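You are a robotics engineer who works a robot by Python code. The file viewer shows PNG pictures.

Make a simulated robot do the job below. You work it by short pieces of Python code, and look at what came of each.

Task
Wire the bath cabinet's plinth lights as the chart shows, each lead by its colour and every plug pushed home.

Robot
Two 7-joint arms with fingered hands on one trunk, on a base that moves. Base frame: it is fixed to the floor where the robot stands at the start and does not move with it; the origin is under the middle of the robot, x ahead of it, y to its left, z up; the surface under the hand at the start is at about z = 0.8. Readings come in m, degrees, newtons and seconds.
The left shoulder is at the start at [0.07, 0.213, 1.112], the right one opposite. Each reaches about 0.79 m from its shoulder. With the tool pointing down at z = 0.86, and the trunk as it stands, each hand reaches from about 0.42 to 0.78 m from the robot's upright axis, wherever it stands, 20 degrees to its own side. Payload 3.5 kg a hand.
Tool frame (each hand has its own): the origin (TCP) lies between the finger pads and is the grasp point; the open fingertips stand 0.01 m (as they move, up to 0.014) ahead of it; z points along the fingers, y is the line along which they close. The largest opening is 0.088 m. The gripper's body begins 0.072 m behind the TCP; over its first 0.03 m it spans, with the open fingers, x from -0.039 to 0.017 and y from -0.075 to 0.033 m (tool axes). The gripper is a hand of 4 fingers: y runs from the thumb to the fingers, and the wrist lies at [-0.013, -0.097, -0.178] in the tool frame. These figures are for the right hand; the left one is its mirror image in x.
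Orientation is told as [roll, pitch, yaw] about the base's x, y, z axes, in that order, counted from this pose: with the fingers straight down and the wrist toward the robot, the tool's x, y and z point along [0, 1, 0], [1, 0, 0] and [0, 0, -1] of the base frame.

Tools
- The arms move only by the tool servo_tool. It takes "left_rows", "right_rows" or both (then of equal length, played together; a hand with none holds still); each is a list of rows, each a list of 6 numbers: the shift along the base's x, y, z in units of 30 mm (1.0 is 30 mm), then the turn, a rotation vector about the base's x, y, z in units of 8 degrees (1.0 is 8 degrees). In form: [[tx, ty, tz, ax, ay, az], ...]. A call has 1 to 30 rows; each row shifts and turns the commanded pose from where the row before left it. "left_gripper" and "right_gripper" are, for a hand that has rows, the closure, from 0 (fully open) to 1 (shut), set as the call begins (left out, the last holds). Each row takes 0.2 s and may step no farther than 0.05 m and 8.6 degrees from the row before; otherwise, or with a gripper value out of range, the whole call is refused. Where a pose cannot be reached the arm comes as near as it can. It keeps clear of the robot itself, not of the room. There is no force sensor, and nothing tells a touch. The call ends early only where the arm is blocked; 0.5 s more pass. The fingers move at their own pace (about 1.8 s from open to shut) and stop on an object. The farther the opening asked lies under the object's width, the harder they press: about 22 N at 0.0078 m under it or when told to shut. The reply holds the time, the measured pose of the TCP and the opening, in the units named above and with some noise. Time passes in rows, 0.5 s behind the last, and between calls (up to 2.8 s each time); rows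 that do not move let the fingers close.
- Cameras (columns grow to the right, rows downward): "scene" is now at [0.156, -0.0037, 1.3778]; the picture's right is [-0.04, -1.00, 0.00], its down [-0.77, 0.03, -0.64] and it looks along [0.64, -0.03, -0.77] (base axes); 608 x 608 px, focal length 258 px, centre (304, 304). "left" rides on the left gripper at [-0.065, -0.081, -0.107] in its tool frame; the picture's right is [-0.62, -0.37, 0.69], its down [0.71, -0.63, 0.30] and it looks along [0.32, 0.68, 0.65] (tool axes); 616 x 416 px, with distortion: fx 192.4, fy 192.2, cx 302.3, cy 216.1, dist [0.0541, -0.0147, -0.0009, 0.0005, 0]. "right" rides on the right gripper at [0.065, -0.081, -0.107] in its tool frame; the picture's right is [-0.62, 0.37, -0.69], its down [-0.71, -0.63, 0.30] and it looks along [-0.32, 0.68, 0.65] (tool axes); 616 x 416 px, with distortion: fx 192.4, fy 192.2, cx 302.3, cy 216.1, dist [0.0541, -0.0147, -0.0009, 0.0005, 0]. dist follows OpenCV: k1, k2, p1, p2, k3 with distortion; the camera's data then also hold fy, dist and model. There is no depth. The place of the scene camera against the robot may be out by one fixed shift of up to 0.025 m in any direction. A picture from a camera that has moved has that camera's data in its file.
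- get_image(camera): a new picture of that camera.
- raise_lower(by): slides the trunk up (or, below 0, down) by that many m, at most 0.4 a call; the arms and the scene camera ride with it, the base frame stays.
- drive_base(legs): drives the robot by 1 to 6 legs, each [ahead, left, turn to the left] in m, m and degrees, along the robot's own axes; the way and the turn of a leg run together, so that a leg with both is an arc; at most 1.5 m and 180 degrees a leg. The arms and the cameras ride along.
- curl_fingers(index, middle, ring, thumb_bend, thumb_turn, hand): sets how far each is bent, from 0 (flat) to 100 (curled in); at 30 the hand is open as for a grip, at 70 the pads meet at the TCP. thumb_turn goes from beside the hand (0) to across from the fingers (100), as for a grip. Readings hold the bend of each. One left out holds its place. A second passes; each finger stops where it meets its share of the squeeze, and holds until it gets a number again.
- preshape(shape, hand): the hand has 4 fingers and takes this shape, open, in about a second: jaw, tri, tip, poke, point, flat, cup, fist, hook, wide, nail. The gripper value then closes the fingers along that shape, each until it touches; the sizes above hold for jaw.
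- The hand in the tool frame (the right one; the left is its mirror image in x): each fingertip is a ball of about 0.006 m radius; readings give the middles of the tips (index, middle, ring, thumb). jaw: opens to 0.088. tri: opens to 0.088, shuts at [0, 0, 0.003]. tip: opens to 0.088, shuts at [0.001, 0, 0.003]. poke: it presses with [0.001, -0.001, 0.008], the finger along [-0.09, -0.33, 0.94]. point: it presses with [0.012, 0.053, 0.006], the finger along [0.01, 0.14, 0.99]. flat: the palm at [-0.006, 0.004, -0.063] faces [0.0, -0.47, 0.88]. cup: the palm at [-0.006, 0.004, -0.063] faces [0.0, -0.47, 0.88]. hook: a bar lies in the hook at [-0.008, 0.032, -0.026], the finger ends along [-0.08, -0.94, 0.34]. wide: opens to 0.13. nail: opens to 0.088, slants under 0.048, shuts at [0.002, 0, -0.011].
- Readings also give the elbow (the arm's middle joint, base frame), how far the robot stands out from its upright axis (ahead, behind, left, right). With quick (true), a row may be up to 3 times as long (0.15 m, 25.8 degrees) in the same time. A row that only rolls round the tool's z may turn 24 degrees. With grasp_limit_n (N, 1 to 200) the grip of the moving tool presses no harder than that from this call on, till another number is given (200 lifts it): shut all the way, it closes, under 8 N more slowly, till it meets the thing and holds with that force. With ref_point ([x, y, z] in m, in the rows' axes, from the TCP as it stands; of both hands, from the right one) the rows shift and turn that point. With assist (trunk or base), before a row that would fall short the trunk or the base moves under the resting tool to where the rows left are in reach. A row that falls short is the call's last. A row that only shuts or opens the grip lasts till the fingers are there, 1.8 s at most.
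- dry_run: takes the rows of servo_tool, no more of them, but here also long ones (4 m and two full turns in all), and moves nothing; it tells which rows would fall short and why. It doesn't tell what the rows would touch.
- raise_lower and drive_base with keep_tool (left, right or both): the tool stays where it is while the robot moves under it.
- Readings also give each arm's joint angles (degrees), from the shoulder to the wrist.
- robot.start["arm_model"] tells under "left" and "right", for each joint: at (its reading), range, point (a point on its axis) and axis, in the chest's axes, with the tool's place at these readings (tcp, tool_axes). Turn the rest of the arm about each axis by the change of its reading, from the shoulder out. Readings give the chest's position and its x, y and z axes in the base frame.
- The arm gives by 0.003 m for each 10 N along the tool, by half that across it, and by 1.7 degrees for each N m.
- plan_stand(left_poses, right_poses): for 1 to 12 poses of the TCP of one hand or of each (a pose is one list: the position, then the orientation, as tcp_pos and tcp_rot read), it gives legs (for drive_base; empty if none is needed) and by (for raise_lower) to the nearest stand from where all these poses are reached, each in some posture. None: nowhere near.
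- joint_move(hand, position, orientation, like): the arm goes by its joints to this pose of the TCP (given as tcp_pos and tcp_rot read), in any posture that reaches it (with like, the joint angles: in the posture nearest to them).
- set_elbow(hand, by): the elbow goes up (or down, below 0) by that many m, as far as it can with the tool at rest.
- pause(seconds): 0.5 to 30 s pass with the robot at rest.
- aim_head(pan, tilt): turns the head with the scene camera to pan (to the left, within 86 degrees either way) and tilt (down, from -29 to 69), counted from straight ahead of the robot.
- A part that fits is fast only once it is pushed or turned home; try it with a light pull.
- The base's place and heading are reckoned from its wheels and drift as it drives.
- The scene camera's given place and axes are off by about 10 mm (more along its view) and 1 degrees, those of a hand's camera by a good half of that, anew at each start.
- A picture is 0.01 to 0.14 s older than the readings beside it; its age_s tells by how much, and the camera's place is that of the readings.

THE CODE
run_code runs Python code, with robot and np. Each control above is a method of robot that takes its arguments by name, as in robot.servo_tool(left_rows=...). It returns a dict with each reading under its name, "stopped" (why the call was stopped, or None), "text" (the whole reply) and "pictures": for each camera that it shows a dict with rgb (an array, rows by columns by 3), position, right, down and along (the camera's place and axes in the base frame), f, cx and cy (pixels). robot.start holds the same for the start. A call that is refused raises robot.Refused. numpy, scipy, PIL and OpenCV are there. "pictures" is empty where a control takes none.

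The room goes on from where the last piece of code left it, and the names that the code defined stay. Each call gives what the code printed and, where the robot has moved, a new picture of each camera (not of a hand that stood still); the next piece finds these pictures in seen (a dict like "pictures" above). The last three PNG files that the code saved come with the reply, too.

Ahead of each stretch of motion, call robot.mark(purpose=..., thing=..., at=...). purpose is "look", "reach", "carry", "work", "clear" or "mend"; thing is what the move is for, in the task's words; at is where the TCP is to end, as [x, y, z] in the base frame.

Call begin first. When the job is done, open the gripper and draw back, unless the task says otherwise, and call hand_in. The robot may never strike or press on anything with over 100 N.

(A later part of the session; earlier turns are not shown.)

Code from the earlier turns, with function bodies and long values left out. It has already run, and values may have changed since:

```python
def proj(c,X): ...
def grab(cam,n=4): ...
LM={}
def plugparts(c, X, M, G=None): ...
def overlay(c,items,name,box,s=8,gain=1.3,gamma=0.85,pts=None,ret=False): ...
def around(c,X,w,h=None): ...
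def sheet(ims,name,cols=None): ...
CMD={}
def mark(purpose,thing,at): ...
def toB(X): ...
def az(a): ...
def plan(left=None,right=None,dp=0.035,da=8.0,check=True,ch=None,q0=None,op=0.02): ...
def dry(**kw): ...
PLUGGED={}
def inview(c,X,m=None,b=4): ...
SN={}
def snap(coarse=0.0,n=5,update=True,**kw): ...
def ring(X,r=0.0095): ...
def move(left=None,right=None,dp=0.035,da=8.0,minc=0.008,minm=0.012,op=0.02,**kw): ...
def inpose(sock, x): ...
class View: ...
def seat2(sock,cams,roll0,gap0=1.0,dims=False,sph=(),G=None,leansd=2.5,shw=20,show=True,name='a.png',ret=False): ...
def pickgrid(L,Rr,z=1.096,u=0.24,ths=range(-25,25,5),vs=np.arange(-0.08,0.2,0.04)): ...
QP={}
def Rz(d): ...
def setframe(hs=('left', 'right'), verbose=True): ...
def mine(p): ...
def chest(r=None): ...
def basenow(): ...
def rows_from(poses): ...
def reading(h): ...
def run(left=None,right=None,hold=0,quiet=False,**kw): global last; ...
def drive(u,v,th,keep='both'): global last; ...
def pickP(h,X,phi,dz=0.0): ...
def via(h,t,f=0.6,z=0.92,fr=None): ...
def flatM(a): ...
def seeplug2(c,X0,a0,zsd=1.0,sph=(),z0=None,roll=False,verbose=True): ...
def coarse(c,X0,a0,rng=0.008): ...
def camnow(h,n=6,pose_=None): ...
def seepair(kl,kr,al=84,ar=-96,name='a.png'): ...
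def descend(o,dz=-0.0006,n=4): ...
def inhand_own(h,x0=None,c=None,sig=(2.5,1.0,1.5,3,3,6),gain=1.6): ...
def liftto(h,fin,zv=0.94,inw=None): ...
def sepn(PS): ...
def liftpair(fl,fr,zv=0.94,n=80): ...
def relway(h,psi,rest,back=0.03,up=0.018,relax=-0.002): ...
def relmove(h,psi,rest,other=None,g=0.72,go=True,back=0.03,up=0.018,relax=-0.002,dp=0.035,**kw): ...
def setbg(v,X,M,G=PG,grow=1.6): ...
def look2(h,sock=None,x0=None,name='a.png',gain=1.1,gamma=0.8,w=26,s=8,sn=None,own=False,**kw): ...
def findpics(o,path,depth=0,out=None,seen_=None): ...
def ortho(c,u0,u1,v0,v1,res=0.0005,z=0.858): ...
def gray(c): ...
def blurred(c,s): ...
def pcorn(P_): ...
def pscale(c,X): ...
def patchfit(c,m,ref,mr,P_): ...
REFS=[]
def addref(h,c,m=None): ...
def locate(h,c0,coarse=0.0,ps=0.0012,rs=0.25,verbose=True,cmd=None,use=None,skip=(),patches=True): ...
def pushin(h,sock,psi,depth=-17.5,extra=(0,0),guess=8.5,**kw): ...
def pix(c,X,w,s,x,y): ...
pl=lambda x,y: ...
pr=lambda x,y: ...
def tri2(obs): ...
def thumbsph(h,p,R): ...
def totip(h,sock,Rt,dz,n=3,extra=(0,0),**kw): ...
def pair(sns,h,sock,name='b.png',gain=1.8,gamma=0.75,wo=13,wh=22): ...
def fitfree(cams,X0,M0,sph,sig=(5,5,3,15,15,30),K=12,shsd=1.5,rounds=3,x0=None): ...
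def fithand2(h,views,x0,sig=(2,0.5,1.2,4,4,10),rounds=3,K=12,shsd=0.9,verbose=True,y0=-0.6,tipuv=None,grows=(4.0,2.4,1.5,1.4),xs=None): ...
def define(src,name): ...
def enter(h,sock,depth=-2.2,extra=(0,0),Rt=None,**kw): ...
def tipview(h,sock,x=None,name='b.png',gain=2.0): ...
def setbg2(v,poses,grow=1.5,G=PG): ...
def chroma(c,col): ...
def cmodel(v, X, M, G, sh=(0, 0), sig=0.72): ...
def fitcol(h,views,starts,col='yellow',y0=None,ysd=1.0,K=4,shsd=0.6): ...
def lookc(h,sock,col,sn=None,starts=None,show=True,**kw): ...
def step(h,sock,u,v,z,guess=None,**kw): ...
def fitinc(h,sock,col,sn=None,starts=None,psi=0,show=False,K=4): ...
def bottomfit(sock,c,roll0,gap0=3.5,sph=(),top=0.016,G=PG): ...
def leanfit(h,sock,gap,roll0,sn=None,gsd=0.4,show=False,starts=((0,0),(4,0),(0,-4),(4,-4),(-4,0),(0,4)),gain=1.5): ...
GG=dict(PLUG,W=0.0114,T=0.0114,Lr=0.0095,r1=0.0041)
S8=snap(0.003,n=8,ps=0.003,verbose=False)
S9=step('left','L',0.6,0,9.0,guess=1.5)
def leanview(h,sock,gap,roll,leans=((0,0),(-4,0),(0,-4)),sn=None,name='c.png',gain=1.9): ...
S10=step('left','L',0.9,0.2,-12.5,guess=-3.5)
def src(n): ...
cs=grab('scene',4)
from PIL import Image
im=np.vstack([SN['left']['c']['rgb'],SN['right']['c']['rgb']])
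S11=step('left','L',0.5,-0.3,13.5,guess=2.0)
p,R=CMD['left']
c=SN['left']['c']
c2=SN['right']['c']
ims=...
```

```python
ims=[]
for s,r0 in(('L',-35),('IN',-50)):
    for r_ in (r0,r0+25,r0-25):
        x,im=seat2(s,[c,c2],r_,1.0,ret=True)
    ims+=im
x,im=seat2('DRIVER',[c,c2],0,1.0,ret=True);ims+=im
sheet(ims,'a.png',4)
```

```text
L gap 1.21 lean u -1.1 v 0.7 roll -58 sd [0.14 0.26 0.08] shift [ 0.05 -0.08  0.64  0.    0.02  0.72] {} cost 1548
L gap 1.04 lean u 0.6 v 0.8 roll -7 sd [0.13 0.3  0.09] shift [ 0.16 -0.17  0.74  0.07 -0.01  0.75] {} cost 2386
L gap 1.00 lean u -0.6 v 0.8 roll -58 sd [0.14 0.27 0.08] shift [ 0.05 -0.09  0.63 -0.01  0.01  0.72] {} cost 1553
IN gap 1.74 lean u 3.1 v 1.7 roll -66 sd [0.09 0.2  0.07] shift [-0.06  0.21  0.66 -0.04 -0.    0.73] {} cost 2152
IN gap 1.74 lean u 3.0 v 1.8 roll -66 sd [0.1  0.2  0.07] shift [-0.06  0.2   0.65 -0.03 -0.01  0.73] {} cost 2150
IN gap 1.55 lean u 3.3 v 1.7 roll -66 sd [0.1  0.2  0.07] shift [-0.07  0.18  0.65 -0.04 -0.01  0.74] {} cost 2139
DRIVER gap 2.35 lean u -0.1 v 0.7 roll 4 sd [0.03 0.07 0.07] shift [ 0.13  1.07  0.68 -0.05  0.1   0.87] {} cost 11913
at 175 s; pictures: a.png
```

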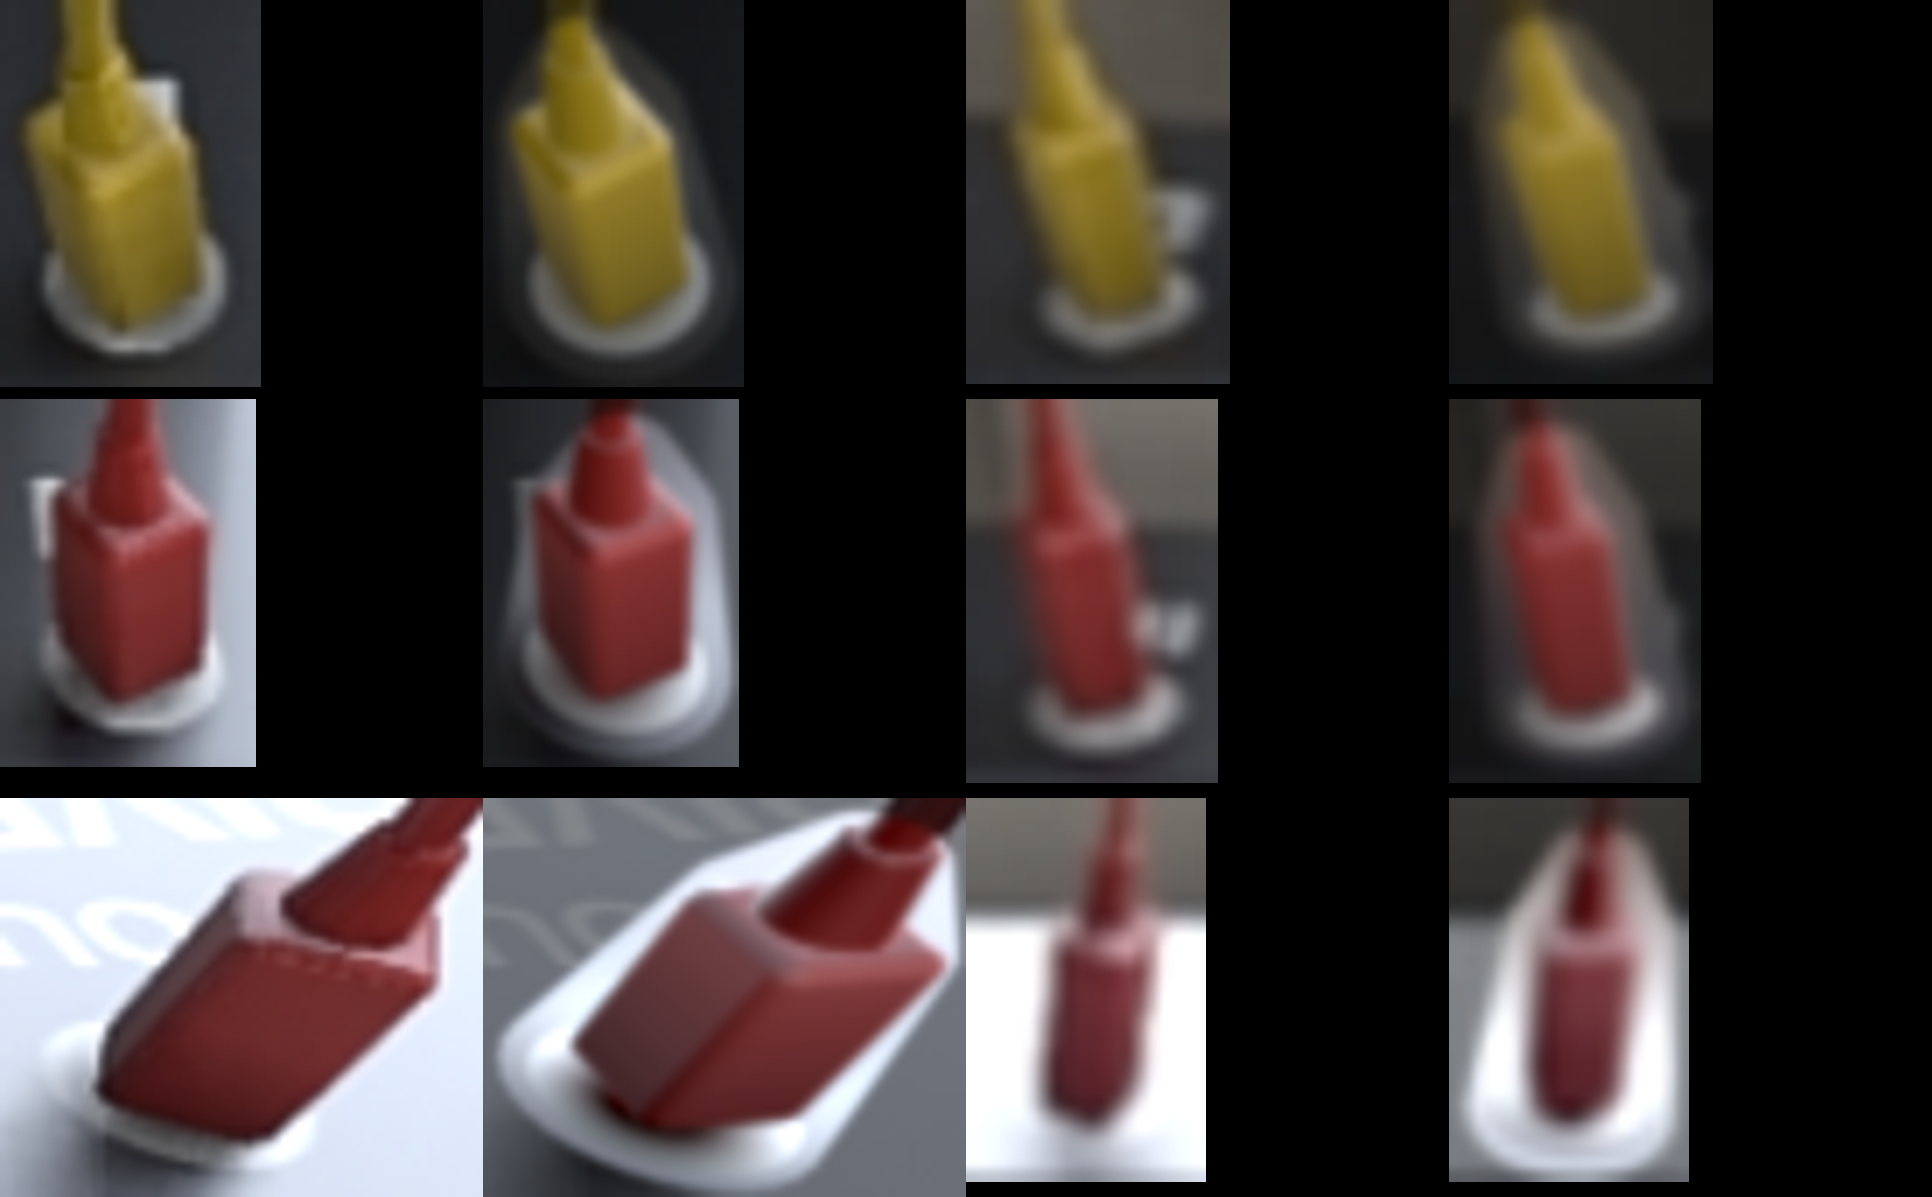

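```python
ims=[]
for r_ in (30,45):
    x,im=seat2('DRIVER',[c,c2],r_,1.0,ret=True);ims+=im
for s,r0 in(('L',-58),('IN',-66),('DRIVER',35)):
    g,v=bottomfit(s,c,r0);ims+=v.show()
    g,v=bottomfit(s,c2,r0);ims+=v.show()
sheet(ims,'a.png',4)
```

```text
DRIVER gap 2.83 lean u -0.1 v 0.7 roll 30 sd [0.04 0.07 0.08] shift [0.22 1.7  0.64 0.05 0.13 0.98] {} cost 9972
DRIVER gap 2.77 lean u -0.2 v 0.0 roll 57 sd [0.03 0.05 0.05] shift [-0.63  1.34  0.53  0.12  0.16  0.86] {} cost 7971
L [(480, [0.8, -1.2, 0.8, -56.0, -0.0, -0.2, 0.6]), (481, [0.7, -1.2, 0.9, -56.1, 0.0, -0.2, 0.6]), (687, [3.3, -0.3, 0.6, -50.8, 0.1, -0.1, 0.7])]
L [(210, [1.4, -0.9, 1.7, -52.9, 0.1, 0.0, 0.7]), (212, [3.6, -0.7, 1.9, -53.0, 0.1, 0.0, 0.7]), (212, [3.7, -0.7, 1.9, -52.6, 0.1, 0.0, 0.7])]
IN [(760, [1.1, 4.7, 1.9, -64.4, -0.1, 0.1, 0.6]), (760, [1.1, 4.7, 1.9, -64.4, -0.1, 0.1, 0.6]), (760, [1.1, 4.7, 1.9, -64.3, -0.1, 0.1, 0.6])]
IN [(224, [3.2, 0.0, 1.2, -71.1, 0.0, 0.0, 0.7]), (224, [3.2, 0.0, 1.2, -70.9, 0.0, 0.0, 0.7]), (229, [1.8, -0.5, 1.2, -70.8, 0.0, 0.1, 0.7])]
DRIVER [(3084, [4.2, -0.6, 1.1, 56.9, -1.7, 2.8, 0.5]), (3443, [5.5, -2.5, 3.3, 56.4, -1.5, 2.5, 0.5]), (3745, [6.4, -1.1, 1.2, 54.3, -1.7, 2.3, 0.5])]
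DRIVER [(372, [1.9, 1.2, 0.2, 69.9, -0.1, 0.5, 0.8]), (372, [1.9, 1.3, 0.2, 69.7, -0.1, 0.6, 0.8]), (372, [1.9, 1.3, 0.2, 69.9, -0.1, 0.6, 0.8])]
at 175 s; pictures: none, as the robot has not moved
```

```python
ims=[]
for s,r0,w,sc in(('DRIVER',57,42,6),('IN',-65,24,10),('L',-57,24,10)):
    b=around(c,LM[s]+[0,0,0.014],w,w)
    ims.append(overlay(c,[],'',b,sc,gain=1.0 if s=='DRIVER' else 1.6,gamma=0.8,ret=True))
    for g in(1.0,2.5):
        ims.append(overlay(c,[plugparts(c,*inpose(s,[g,0,0,r0,0,0]),GG),proj(c,ring(LM[s],0.0091))],'',b,sc,gain=1.0 if s=='DRIVER' else 1.6,gamma=0.8,ret=True))
sheet(ims,'b.png',3)
```

```text
at 175 s; pictures: b.png
```

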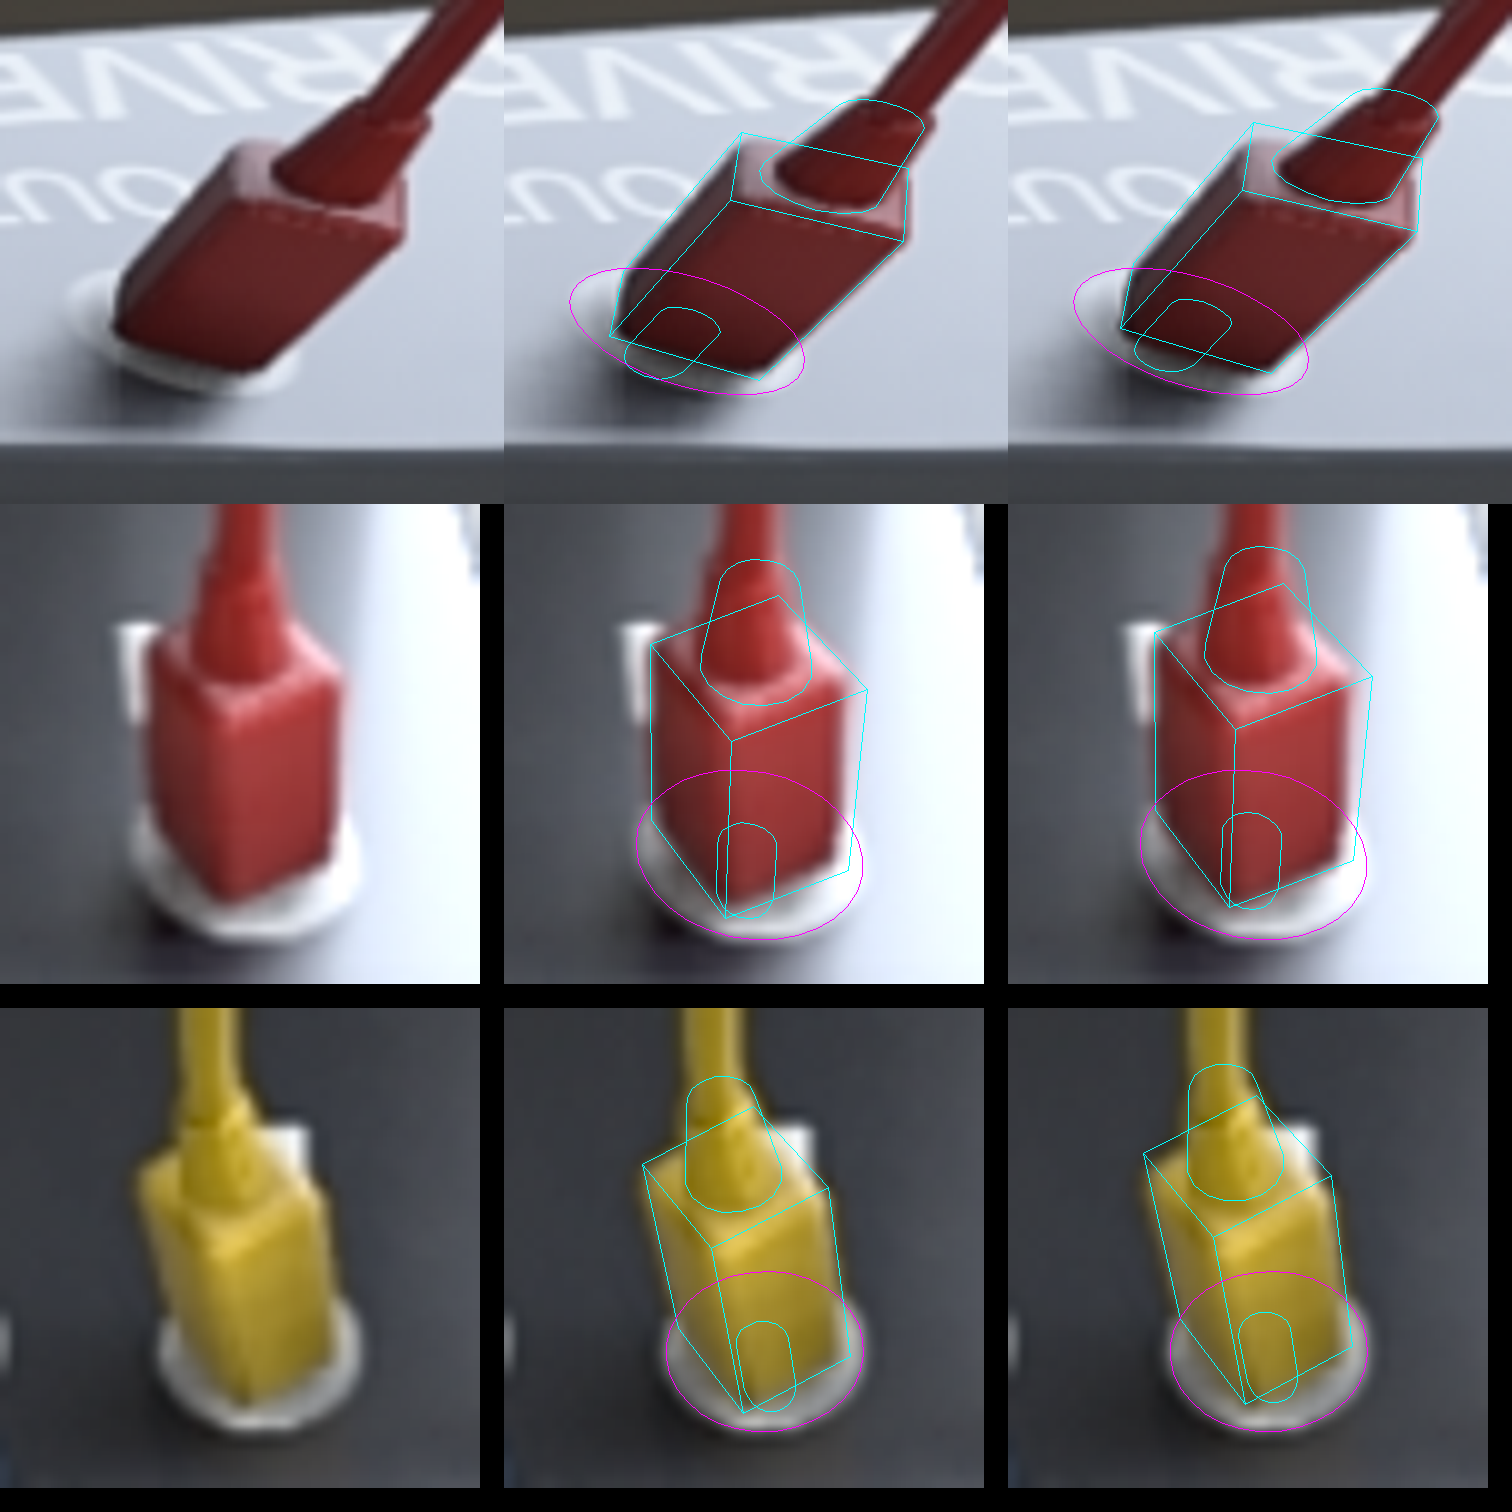

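```python
cand=[]
for nm,o in list(globals().items()):
    if isinstance(o,dict) and 'left' in o and isinstance(o['left'],dict) and 'c' in o['left']:
        for h in o:
            cc_=o[h]['c']
            if inview(cc_,LM['IN']+[0,0,0.015],b=15)[0][0]: cand.append((nm,h,cc_))
for i,(r_,m_) in enumerate(REFS):
    if inview(r_,LM['IN']+[0,0,0.015],b=15)[0][0]: cand.append(('ref',i,r_))
ims=[]
for nm,h,cc_ in cand:
    d=toB(cc_['position']-LM['IN']);print(nm,h,d.round(3))
    w=int(4/np.linalg.norm(d)+2);ims.append(overlay(cc_,[plugparts(cc_,*inpose('IN',[1,0,0,-65,0,0]),GG)],f'{nm} {h}',around(cc_,LM['IN']+[0,0,0.014],w,w),max(2,int(150/w)),gain=1.4,gamma=0.8,ret=True))
sheet(ims[:30],'b.png',6)
```

```text
S1 left [-0.096  0.002  0.141]
S1 right [-0.264 -0.068  0.16 ]
S2 left [-0.093 -0.017  0.142]
S2 right [-0.264 -0.068  0.159]
S7 left [-0.091 -0.014  0.136]
S7 right [-0.264 -0.069  0.159]
S4 left [-0.092 -0.014  0.142]
S4 right [-0.264 -0.068  0.16 ]
SN left [-0.11   0.019  0.153]
SN right [-0.265 -0.068  0.16 ]
sA left [-0.299  0.265  0.19 ]
sA right [-0.29   0.034  0.187]
sB left [-0.09  -0.016  0.176]
sB right [-0.254 -0.12   0.206]
sC left [-0.092 -0.015  0.149]
sC right [-0.254 -0.119  0.206]
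sD left [-0.092 -0.014  0.145]
sD right [-0.254 -0.119  0.207]
sE left [-0.091 -0.014  0.143]
sE right [-0.254 -0.119  0.207]
sF left [-0.091 -0.015  0.14 ]
sF right [-0.254 -0.12   0.207]
sG left [-0.091 -0.014  0.14 ]
sG right [-0.254 -0.119  0.207]
sn left [-0.091 -0.014  0.136]
sn right [-0.264 -0.069  0.159]
sH left [-0.091 -0.014  0.138]
sH right [-0.254 -0.119  0.207]
sI left [-0.091 -0.014  0.136]
sI right [-0.254 -0.12   0.207]
sJ left [-0.091 -0.014  0.14 ]
sJ right [-0.254 -0.12   0.207]
sK left [-0.091 -0.014  0.14 ]
sK right [-0.254 -0.12   0.207]
sL left [-0.11   0.018  0.16 ]
sL right [-0.253 -0.119  0.207]
sM0 left [-0.276  0.073  0.213]
sM0 right [-0.254 -0.119  0.206]
sM left [-0.276  0.072  0.214]
sM right [-0.255 -0.121  0.206]
sN left [-0.277  0.074  0.214]
sN right [-0.084 -0.069  0.172]
sO left [-0.277  0.074  0.214]
sO right [-0.081 -0.069  0.149]
s1 left [-0.277  0.073  0.214]
s1 right [-0.082 -0.069  0.144]
s2 left [-0.277  0.073  0.214]
s2 right [-0.081 -0.069  0.14 ]
s3 left [-0.277  0.072  0.214]
s3 right [-0.079 -0.068  0.139]
s4 left [-0.276  0.072  0.214]
s4 right [-0.082 -0.068  0.138]
S0 left [-0.094  0.002  0.157]
S0 right [-0.264 -0.068  0.16 ]
S3 left [-0.09  -0.013  0.143]
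S3 right [-0.264 -0.068  0.16 ]
S5 left [-0.092 -0.012  0.14 ]
S5 right [-0.264 -0.068  0.16 ]
S6 left [-0.092 -0.013  0.138]
S6 right [-0.264 -0.068  0.16 ]
S8 left [-0.09  -0.012  0.137]
S8 right [-0.264 -0.069  0.159]
S9 left [-0.09  -0.012  0.139]
S9 right [-0.264 -0.068  0.159]
S10 left [-0.088 -0.011  0.132]
S10 right [-0.263 -0.068  0.159]
S11 left [-0.089 -0.011  0.134]
S11 right [-0.264 -0.068  0.159]
S12 left [-0.11   0.019  0.153]
S12 right [-0.265 -0.068  0.16 ]
ref 0 [-0.299  0.265  0.19 ]
ref 1 [-0.29   0.034  0.187]
ref 2 [-0.251 -0.065  0.187]
ref 3 [-0.277  0.073  0.214]
ref 4 [-0.167 -0.106  0.136]
ref 5 [-0.109 -0.091  0.158]
ref 6 [-0.11   0.018  0.16 ]
ref 7 [-0.248  0.016  0.184]
ref 8 [-0.254 -0.12   0.206]
ref 9 [-0.09  -0.016  0.176]
ref 10 [-0.084 -0.069  0.172]
at 175 s; pictures: b.png
```

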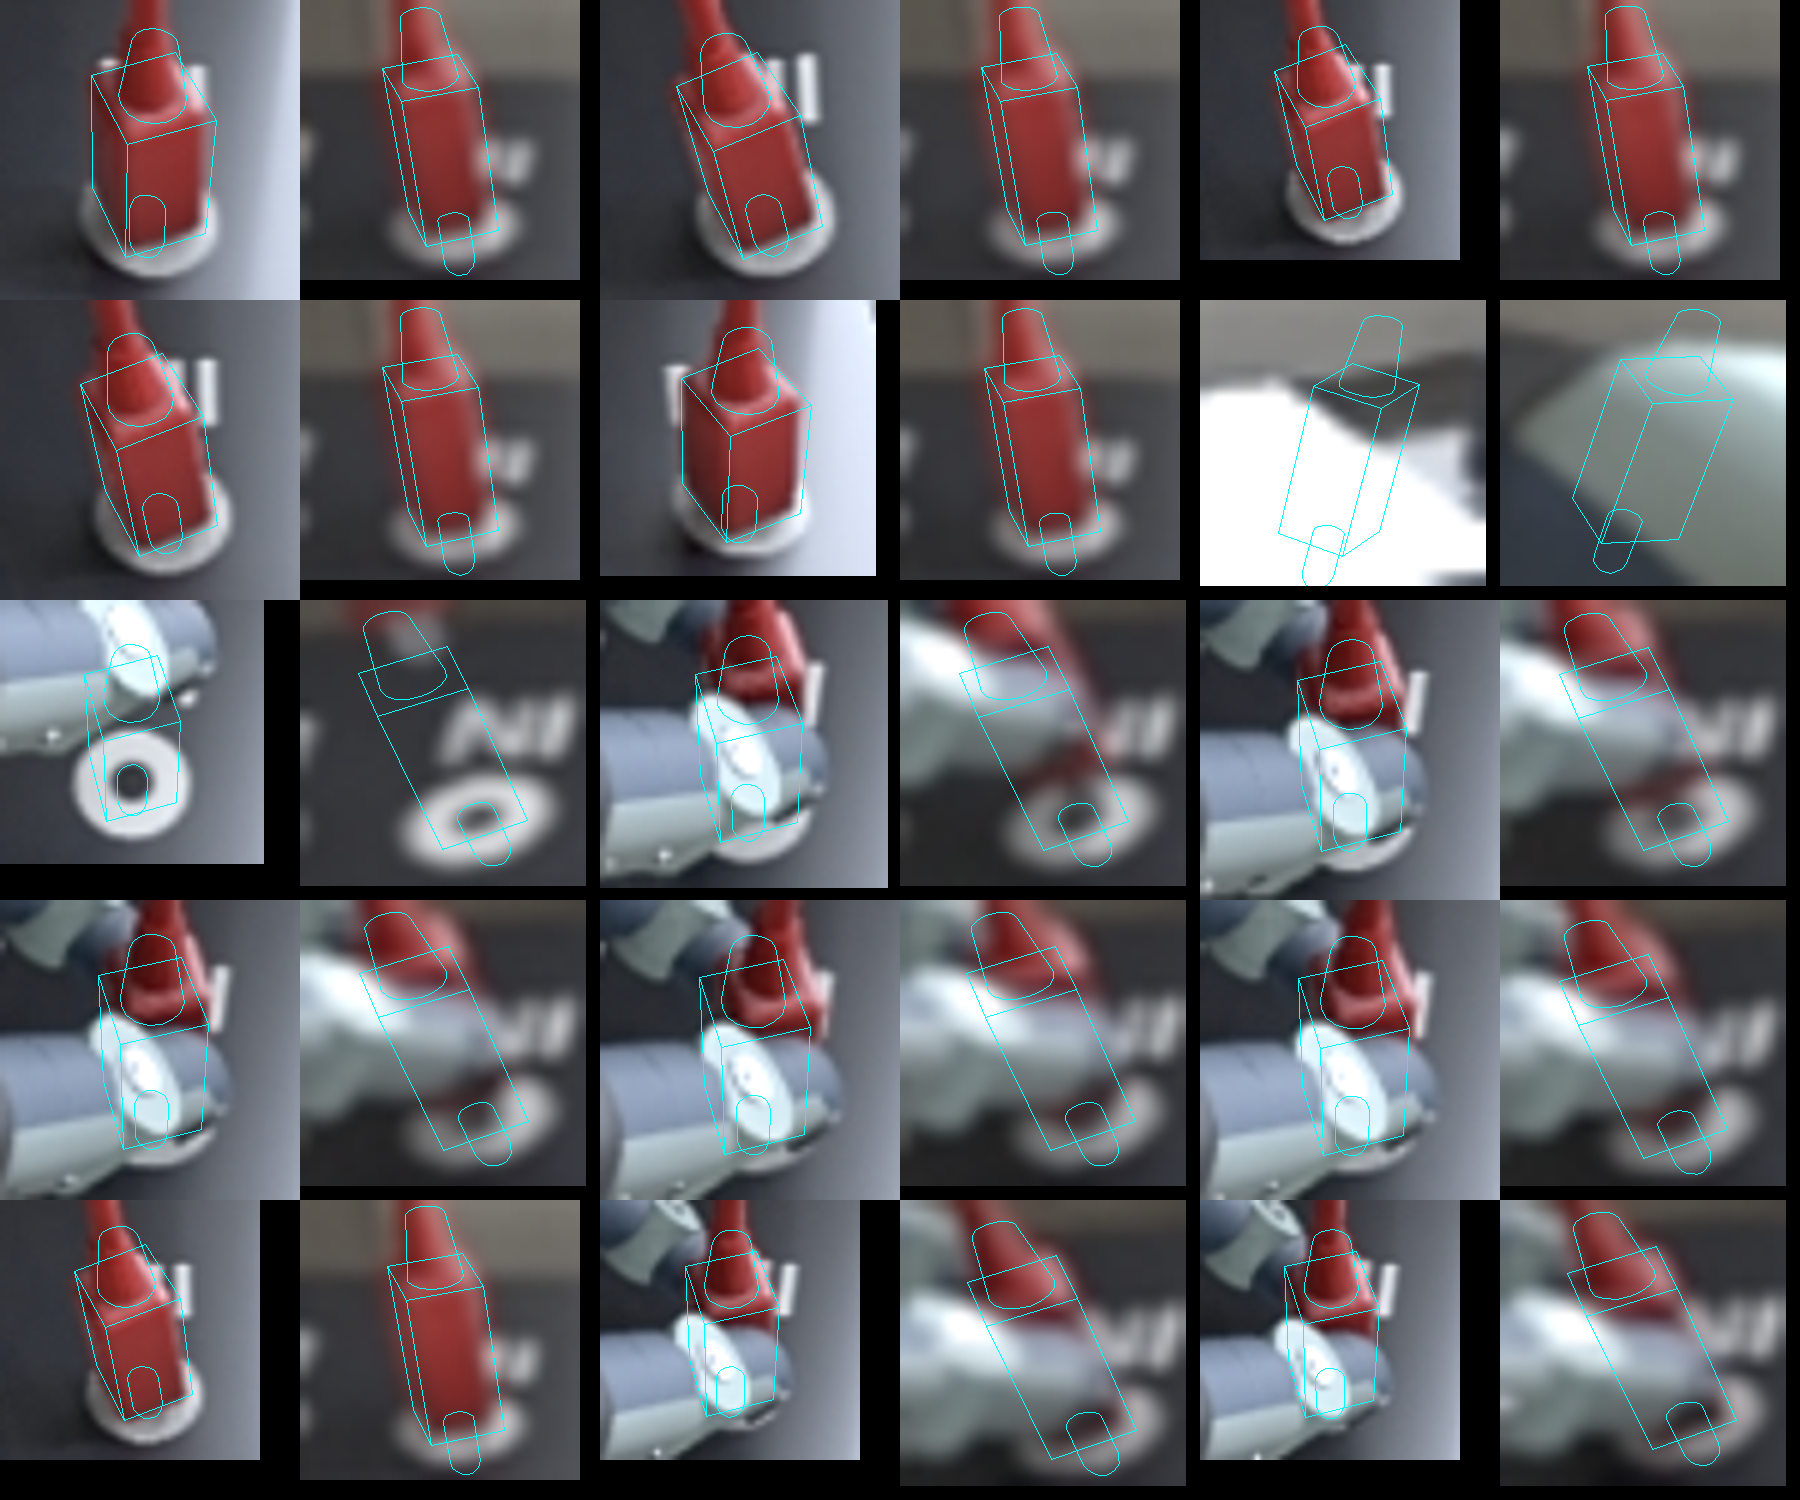

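```python
BACK=0.005
X0H=np.array([5,-0.3,0.7,42,0,0.])
setframe()
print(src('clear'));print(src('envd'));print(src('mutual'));print(QP, {h:last[h+'_joint angles'] for h in('left','right')})
pickgrid('cL','cR',vs=np.arange(-0.08,0.13,0.04),ths=range(-25,10,5))
define('''
def insgrid(h,sock,psis,vs,ths,u=0.238,z=1.096,q0=None,dz=-0.008):
    q0=np.array(q0 if q0 is not None else QI[h]);print(h,sock,'psis',psis);print('     th '+' '.join(('%'+str(4*len(psis)+1)+'d')%t for t in ths))
    for v in vs:
        row=[]
        for th in ths:
            ch=stand(u,v,th,z);o=[feas(h,*inspose(h,sock,ps,dz,X0H),ch,q0) for ps in psis]
            row.append('|'+''.join('%4s'%('%d'%a[2] if a[0] else '.') for a in o))
        print('v %5.2f '%v+' '.join(row))
''','insgrid')
QI={'left':np.array([100,25,48,50,32,10,5.]),'right':np.array([100,5,45,60,0,3,15.])}
insgrid('left','h1',(-70,-58,-45),np.arange(-0.08,0.13,0.04),range(-25,10,5))
insgrid('right','B',(20,35,50,65),np.arange(-0.08,0.17,0.04),range(-25,10,5))
```

```text
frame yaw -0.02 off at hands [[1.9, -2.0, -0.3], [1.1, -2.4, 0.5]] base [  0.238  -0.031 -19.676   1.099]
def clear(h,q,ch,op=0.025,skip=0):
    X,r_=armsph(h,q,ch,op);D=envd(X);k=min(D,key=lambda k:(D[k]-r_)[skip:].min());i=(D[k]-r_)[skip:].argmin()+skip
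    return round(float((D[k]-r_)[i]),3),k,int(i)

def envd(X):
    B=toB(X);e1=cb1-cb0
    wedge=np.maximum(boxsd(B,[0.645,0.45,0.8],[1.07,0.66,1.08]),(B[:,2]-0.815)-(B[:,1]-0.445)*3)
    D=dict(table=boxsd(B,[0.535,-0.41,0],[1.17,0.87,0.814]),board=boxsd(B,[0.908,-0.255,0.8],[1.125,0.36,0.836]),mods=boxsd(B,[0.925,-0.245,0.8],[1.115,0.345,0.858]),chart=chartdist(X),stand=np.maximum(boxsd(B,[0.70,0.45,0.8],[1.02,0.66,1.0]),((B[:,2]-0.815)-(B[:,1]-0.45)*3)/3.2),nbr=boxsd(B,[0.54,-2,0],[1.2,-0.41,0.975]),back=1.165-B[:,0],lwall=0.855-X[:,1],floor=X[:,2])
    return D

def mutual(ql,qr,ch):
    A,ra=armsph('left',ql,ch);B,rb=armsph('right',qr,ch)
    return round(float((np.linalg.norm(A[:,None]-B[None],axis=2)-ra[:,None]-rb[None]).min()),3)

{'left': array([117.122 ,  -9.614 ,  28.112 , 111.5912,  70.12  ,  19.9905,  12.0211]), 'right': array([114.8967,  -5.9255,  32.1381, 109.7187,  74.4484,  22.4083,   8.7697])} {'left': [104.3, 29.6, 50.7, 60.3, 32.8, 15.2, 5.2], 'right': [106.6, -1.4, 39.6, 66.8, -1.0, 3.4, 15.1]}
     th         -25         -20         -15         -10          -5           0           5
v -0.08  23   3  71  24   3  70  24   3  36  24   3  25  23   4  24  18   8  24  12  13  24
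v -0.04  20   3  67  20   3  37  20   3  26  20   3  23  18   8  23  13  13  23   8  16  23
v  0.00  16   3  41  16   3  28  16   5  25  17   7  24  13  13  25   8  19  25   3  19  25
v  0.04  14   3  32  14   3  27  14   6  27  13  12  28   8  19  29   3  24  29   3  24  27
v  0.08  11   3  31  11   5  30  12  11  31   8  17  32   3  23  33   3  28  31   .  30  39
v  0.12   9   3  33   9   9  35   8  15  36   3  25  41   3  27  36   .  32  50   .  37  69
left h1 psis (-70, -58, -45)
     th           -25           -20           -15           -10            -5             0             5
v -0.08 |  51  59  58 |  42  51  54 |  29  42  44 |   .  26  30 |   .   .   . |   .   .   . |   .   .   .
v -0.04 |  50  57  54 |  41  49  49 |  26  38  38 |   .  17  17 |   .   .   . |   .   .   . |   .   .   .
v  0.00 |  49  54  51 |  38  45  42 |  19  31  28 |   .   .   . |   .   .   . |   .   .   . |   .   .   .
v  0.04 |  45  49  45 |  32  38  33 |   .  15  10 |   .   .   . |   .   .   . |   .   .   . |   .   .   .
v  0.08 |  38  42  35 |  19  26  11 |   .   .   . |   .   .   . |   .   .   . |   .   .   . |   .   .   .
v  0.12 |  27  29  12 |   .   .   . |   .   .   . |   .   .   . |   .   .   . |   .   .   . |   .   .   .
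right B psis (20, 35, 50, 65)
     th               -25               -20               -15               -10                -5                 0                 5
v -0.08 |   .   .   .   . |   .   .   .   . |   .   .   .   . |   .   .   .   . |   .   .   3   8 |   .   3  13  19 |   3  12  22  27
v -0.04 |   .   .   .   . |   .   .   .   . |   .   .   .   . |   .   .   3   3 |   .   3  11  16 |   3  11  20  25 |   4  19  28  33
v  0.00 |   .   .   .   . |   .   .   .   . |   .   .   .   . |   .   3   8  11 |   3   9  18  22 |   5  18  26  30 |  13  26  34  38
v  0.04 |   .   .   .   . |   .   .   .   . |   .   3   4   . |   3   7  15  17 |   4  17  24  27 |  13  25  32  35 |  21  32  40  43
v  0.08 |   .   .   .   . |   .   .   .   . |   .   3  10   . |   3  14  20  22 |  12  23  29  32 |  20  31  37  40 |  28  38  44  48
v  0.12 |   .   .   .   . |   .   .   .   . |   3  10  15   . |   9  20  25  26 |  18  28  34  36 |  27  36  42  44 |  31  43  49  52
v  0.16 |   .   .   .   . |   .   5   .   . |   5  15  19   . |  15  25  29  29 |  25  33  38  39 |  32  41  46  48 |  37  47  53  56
at 175 s; pictures: none, as the robot has not moved
```

```python
tl=pickP('left',LM['cL'],84,0.022);tr=pickP('right',LM['cR'],-96,0.022)
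wl=[via('left',tl,0.5,0.935),tl];wr=[via('right',tr,0.55,0.895),tr]
PS=plan(wl,wr,op=0.035);dry(**PS)
o={'left':(LM['cL'],84),'right':(LM['cR'],-96)}
P2={h:PS[h]+[pickP(h,*o[h])] for h in PS};dry(**P2)
```

```text
left rows 13 ikerr [0.    0.001] clear (0.032, 'table', 3, 13) end (0.032, 'table', 3) q [118, 24, 27, 116, 81, 29, 6] min [104, 24, 27, 59, 33, 15, -5] max [129, 34, 51, 116, 81, 29, 6]
right rows 13 ikerr [0.    0.004] clear (0.032, 'table', 3, 13) end (0.032, 'table', 3) q [102, -18, 52, 65, 72, 26, -37] min [102, -18, 28, 65, -1, -4, -37] max [124, -2, 52, 75, 72, 26, 15]
mutual (0.031, 13)
every row is in reach
every row is in reach
at 175 s; pictures: scene
```

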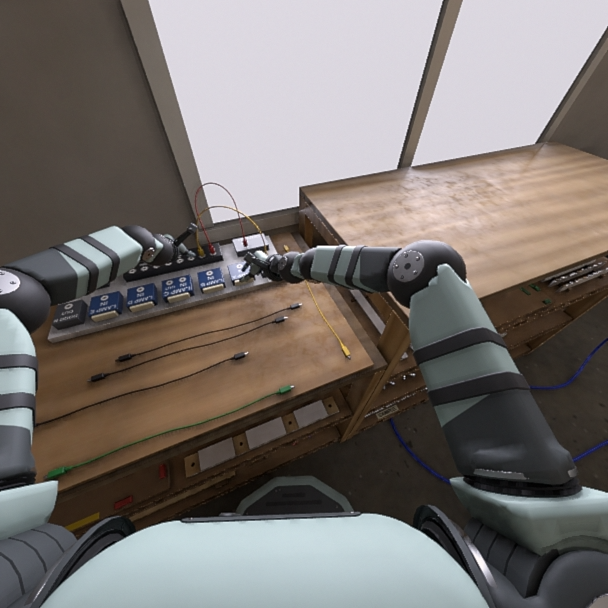

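```python
mark('reach','black lead for hub 1 to LAMP B: its two plugs',tl[0])
ok=move(wl,wr,op=0.035,left_gripper=0.72,right_gripper=0.72)
o=seepair('cL','cR')
```

```text
left rows 13 ikerr [0.    0.001] clear (0.032, 'table', 3, 13) end (0.032, 'table', 3) q [118, 24, 27, 116, 81, 29, 6] min [104, 24, 27, 59, 33, 15, -5] max [129, 34, 51, 116, 81, 29, 6]
right rows 13 ikerr [0.    0.004] clear (0.032, 'table', 3, 13) end (0.032, 'table', 3) q [102, -18, 52, 65, 72, 26, -37] min [102, -18, 28, 65, -1, -4, -37] max [124, -2, 52, 75, 72, 26, 15]
mutual (0.031, 13)
every row is in reach
left cmd B [0.794  0.1872 0.8426] read-cmd [2.9 2.  0. ] rot [-0.3  0.1  0. ] tips [[0.2, 17.6, 2.9], [-0.2, -19.1, 1.3]] q [123, 15, 16, 117, 69, 24, 8]
right cmd B [ 0.8    -0.2434  0.8426] read-cmd [-0.9  0.8  1.4] rot [-0.1  0.2  0.2] tips [[-0.1, 18.5, 2.7], [0.6, -19.6, 2.7]] q [101, -16, 56, 65, 74, 29, -38]
t 179.4
plug B [0.7932 0.1929 0.8184] moved [-1.  -1.2  0. ] az 86.0 sd [0.04 0.06 0.01 0.14] roll 0.0 cost/px 1.85
plug B [ 0.7995 -0.2471  0.8184] moved [-0.2  1.3  0. ] az -97.9 sd [0.03 0.06 0.01 0.11] roll 0.0 cost/px 2.3
at 179 s; pictures: scene, right, left, a.png
```

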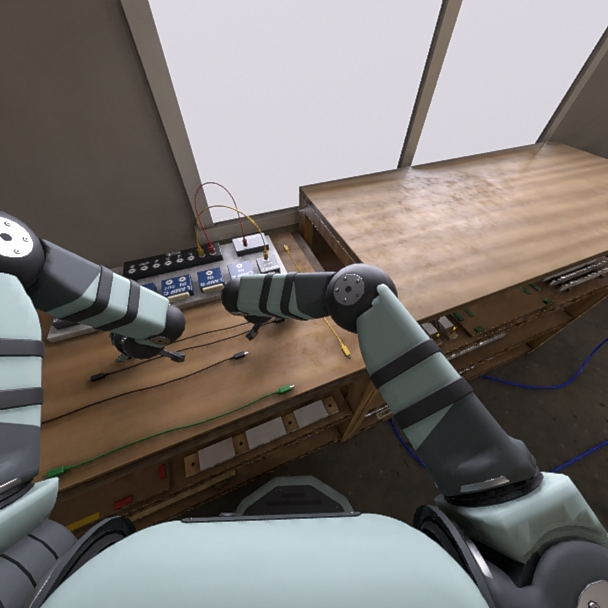

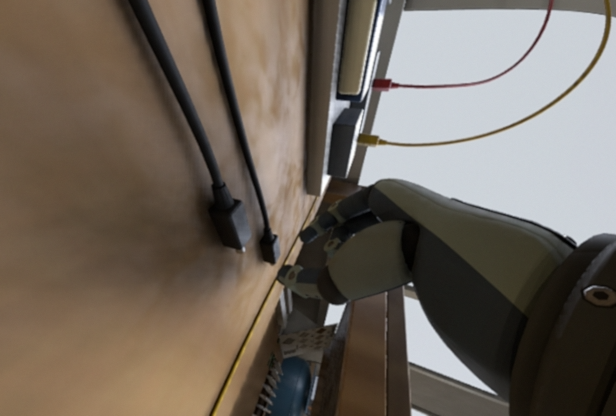

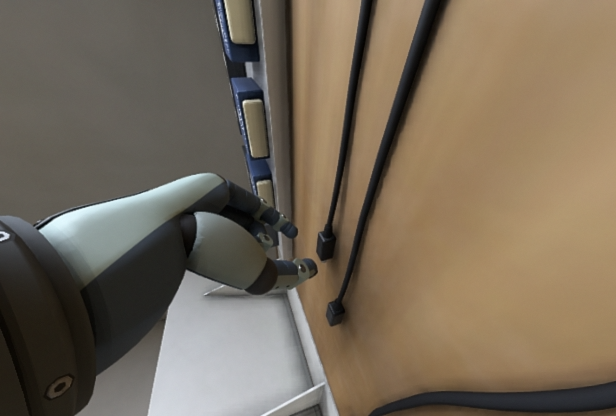

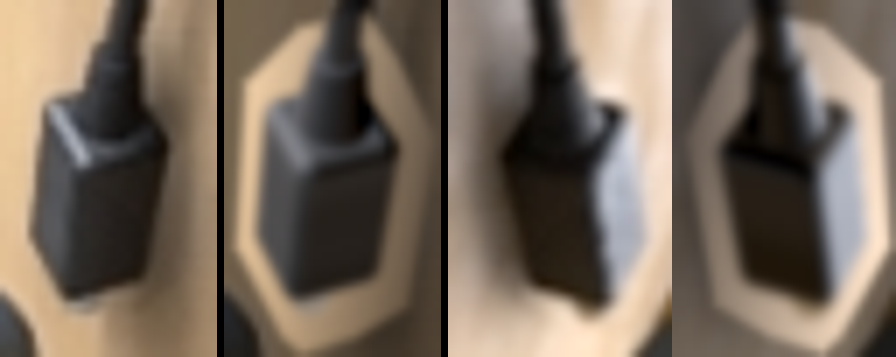

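```python
c=camnow('right');print(toB(c['position']).round(3), toB(camnow('left')['position']).round(3))
ims=[overlay(c,[],'',around(c,LM[s]+[0,0,0.01],22,16),16,gain=1.5,gamma=0.7,ret=True) for s in('DRIVER','DOORL')]
sheet(ims,'b.png',2)
PS=descend(o);dry(**PS)
```

```text
[ 0.716 -0.126  0.873] [0.708 0.07  0.87 ]
left go [ -3.2  -3.6 -22.6]
right go [  0.7   2.6 -24. ]
every row is in reach
at 179 s; pictures: scene, b.png
```

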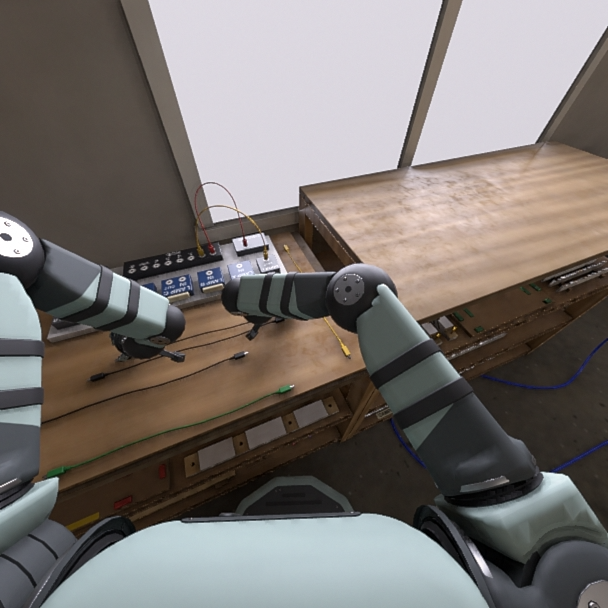

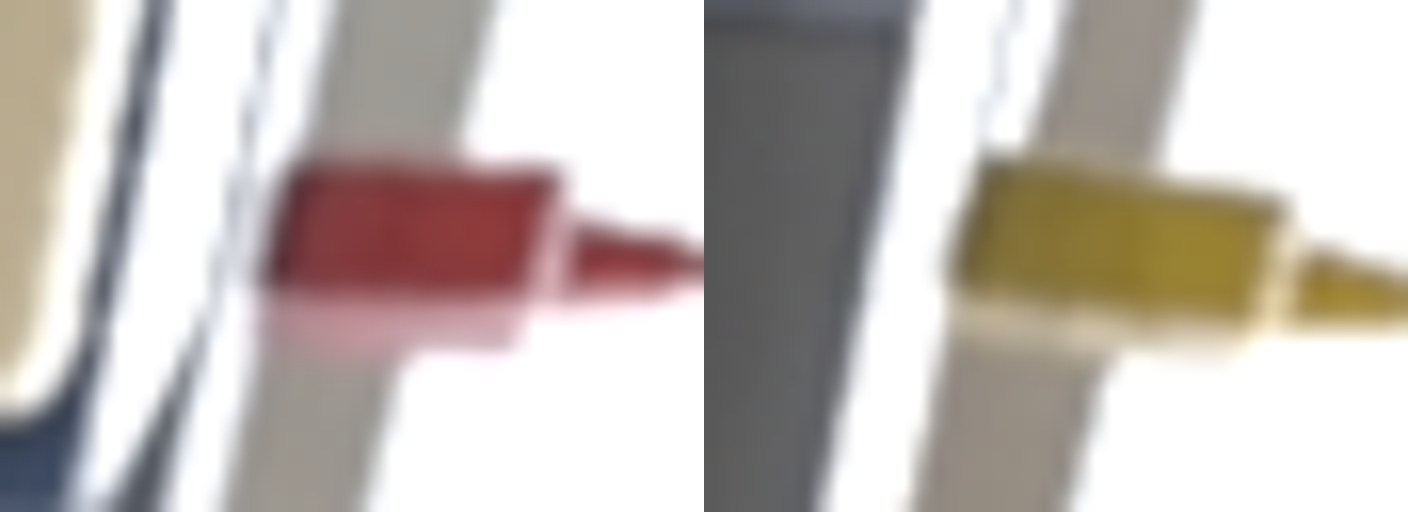

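```python
mark('reach','black lead for hub 1 to LAMP B: its two plugs',PS['left'][-1][0])
run(**PS)
define('''
def atbottom(o,name='a.png'):
    ims=[];out={}
    for h,(X,a) in o.items():
        p,R=reading(h);pc,Rc=CMD[h];pm=(p+pc)/2;CMD[h]=(pm,slerp(Rc,R,0.4));c=camnow(h);sp=thumbsph(h,*CMD[h]) if False else ()
        X2,a2,v=seeplug2(c,X,a,zsd=0.05,sph=sp);ims+=v.show(gain=1.5)
        pt,Rt=pickP(h,X2,a2,-0.0006);d=pt-CMD[h][0];out[h]=(X2,a2)
        print(h,'off: along',round(1000*d@az(a2),1),'across(u)',round(toB(d)[0]*1000,1),'z',round(d[2]*1000,1),'yaw',round(a2-a,1),'read-cmd z',round((p-pc)[2]*1000,1))
        ims.append(overlay(c,[plugparts(c,X2,flatM(a2))],'',around(c,X2,36),6,gain=1.5,gamma=0.8,ret=True))
    sheet(ims,name,3);return out
''','atbottom')
o2=atbottom(o)
```

```text
left cmd B [0.7934 0.1859 0.82  ] read-cmd [-1.5 -0.   0.2] rot [0.1 0.2 0.2] tips [[0.2, 17.6, 2.9], [0.8, -18.9, 1.5]] q [118, 12, 17, 114, 70, 23, 12]
right cmd B [ 0.7996 -0.2401  0.82  ] read-cmd [ 1.5 -1.   1.2] rot [-0.4  0.1 -0. ] tips [[-0.1, 18.5, 2.7], [-1.3, -19.2, 2.3]] q [97, -20, 53, 59, 73, 29, -38]
t 180.7
plug B [0.7933 0.1937 0.8184] moved [0.3 0.8 0. ] az 87.0 sd [0.09 0.11 0.01 0.25] roll 0.0 cost/px 4.15
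left off: along 0.9 across(u) 1.0 z -0.1 yaw 1.0 read-cmd z 0.2
plug B [ 0.7983 -0.2429  0.8184] moved [-0.8  4.4 -0. ] az -93.9 sd [0.06 0.11 0.01 0.16] roll 0.0 cost/px 4.6
right off: along -4.8 across(u) -2.5 z -0.6 yaw 4.0 read-cmd z 1.2
at 181 s; pictures: scene, right, left, a.png
```

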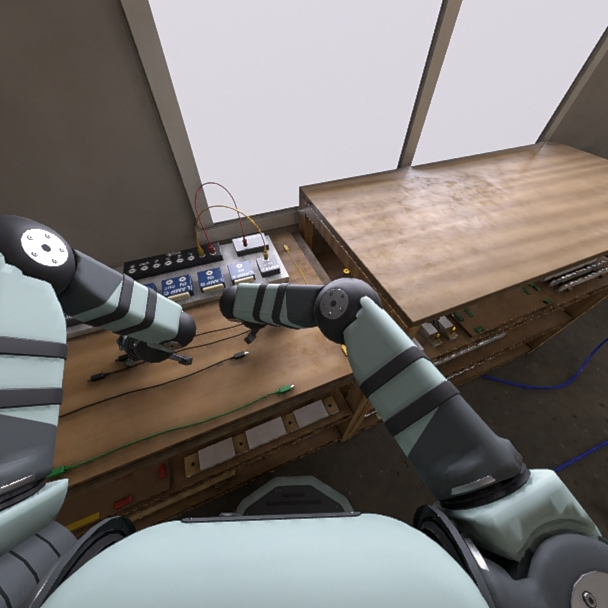

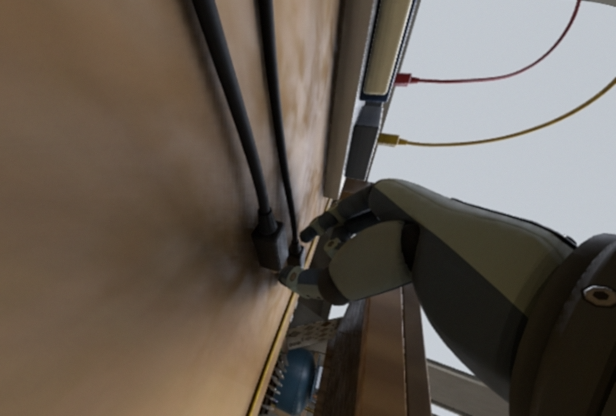

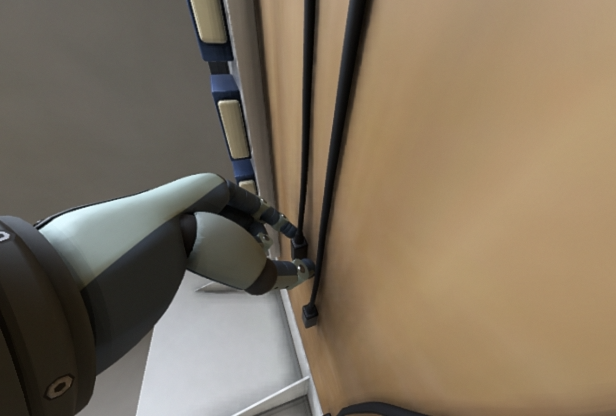

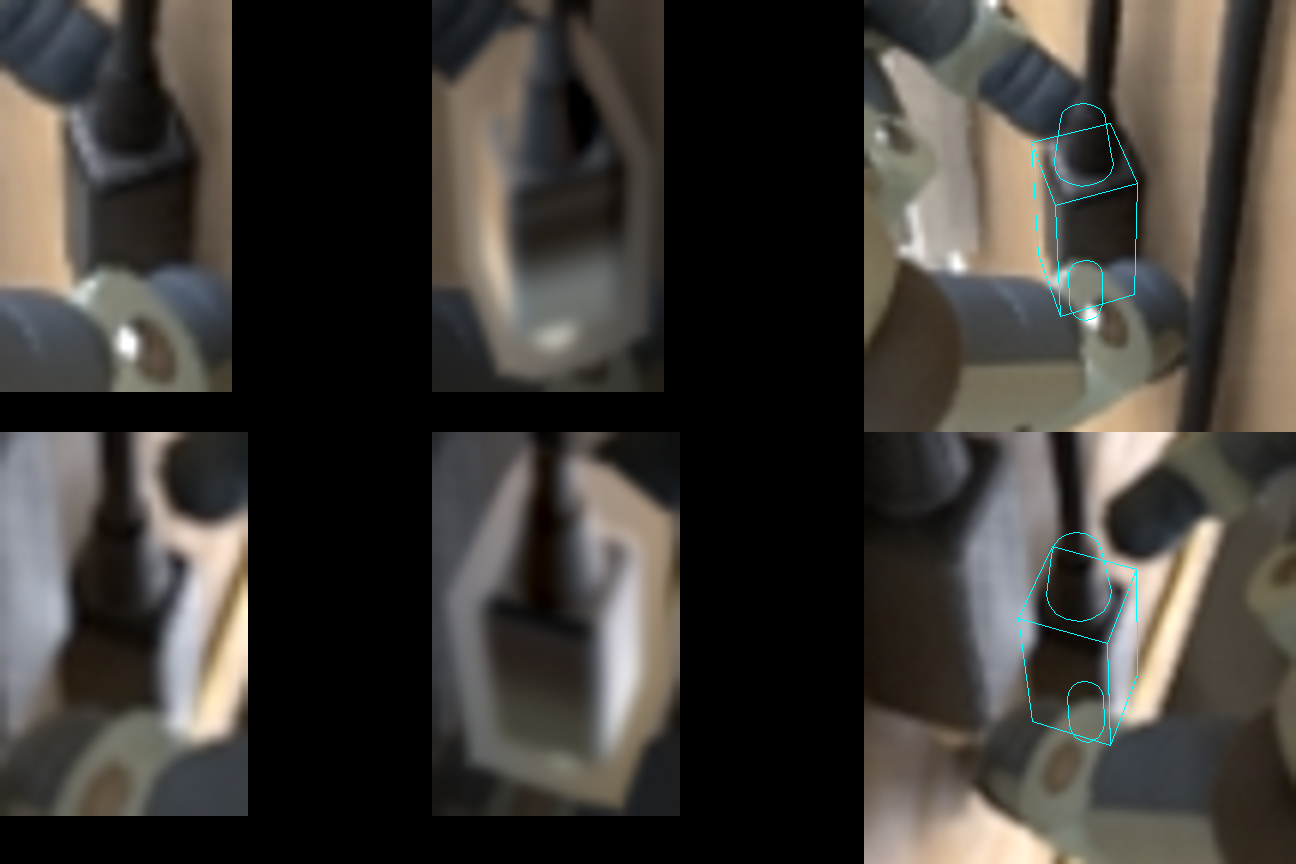

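```python
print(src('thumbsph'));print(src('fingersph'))
ims=[]
for h,(X,a) in o.items():
    c=camnow(h)
    ims.append(overlay(c,[],'',around(c,X,26),10,gain=2.0,gamma=0.7,ret=True))
    ims.append(overlay(c,[plugparts(c,X,flatM(a),GG)],'',around(c,X,26),10,gain=2.0,gamma=0.7,ret=True))
sheet(ims,'a.png',2)
```

```text
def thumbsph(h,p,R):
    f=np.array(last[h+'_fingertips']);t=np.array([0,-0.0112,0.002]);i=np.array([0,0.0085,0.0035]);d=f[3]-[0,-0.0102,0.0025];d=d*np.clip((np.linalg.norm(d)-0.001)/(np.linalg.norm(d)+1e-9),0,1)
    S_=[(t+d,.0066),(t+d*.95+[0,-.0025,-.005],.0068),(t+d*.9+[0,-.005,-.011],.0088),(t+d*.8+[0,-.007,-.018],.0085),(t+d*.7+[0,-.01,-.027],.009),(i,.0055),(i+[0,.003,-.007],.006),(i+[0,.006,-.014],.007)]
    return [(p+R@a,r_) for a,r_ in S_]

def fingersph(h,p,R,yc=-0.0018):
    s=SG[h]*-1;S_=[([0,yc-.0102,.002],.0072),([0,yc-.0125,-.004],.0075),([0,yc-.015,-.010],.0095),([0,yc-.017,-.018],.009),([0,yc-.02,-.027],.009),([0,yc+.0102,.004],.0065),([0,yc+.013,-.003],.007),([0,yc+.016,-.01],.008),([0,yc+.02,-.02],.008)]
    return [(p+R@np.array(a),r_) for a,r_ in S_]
at 181 s; pictures: a.png
```

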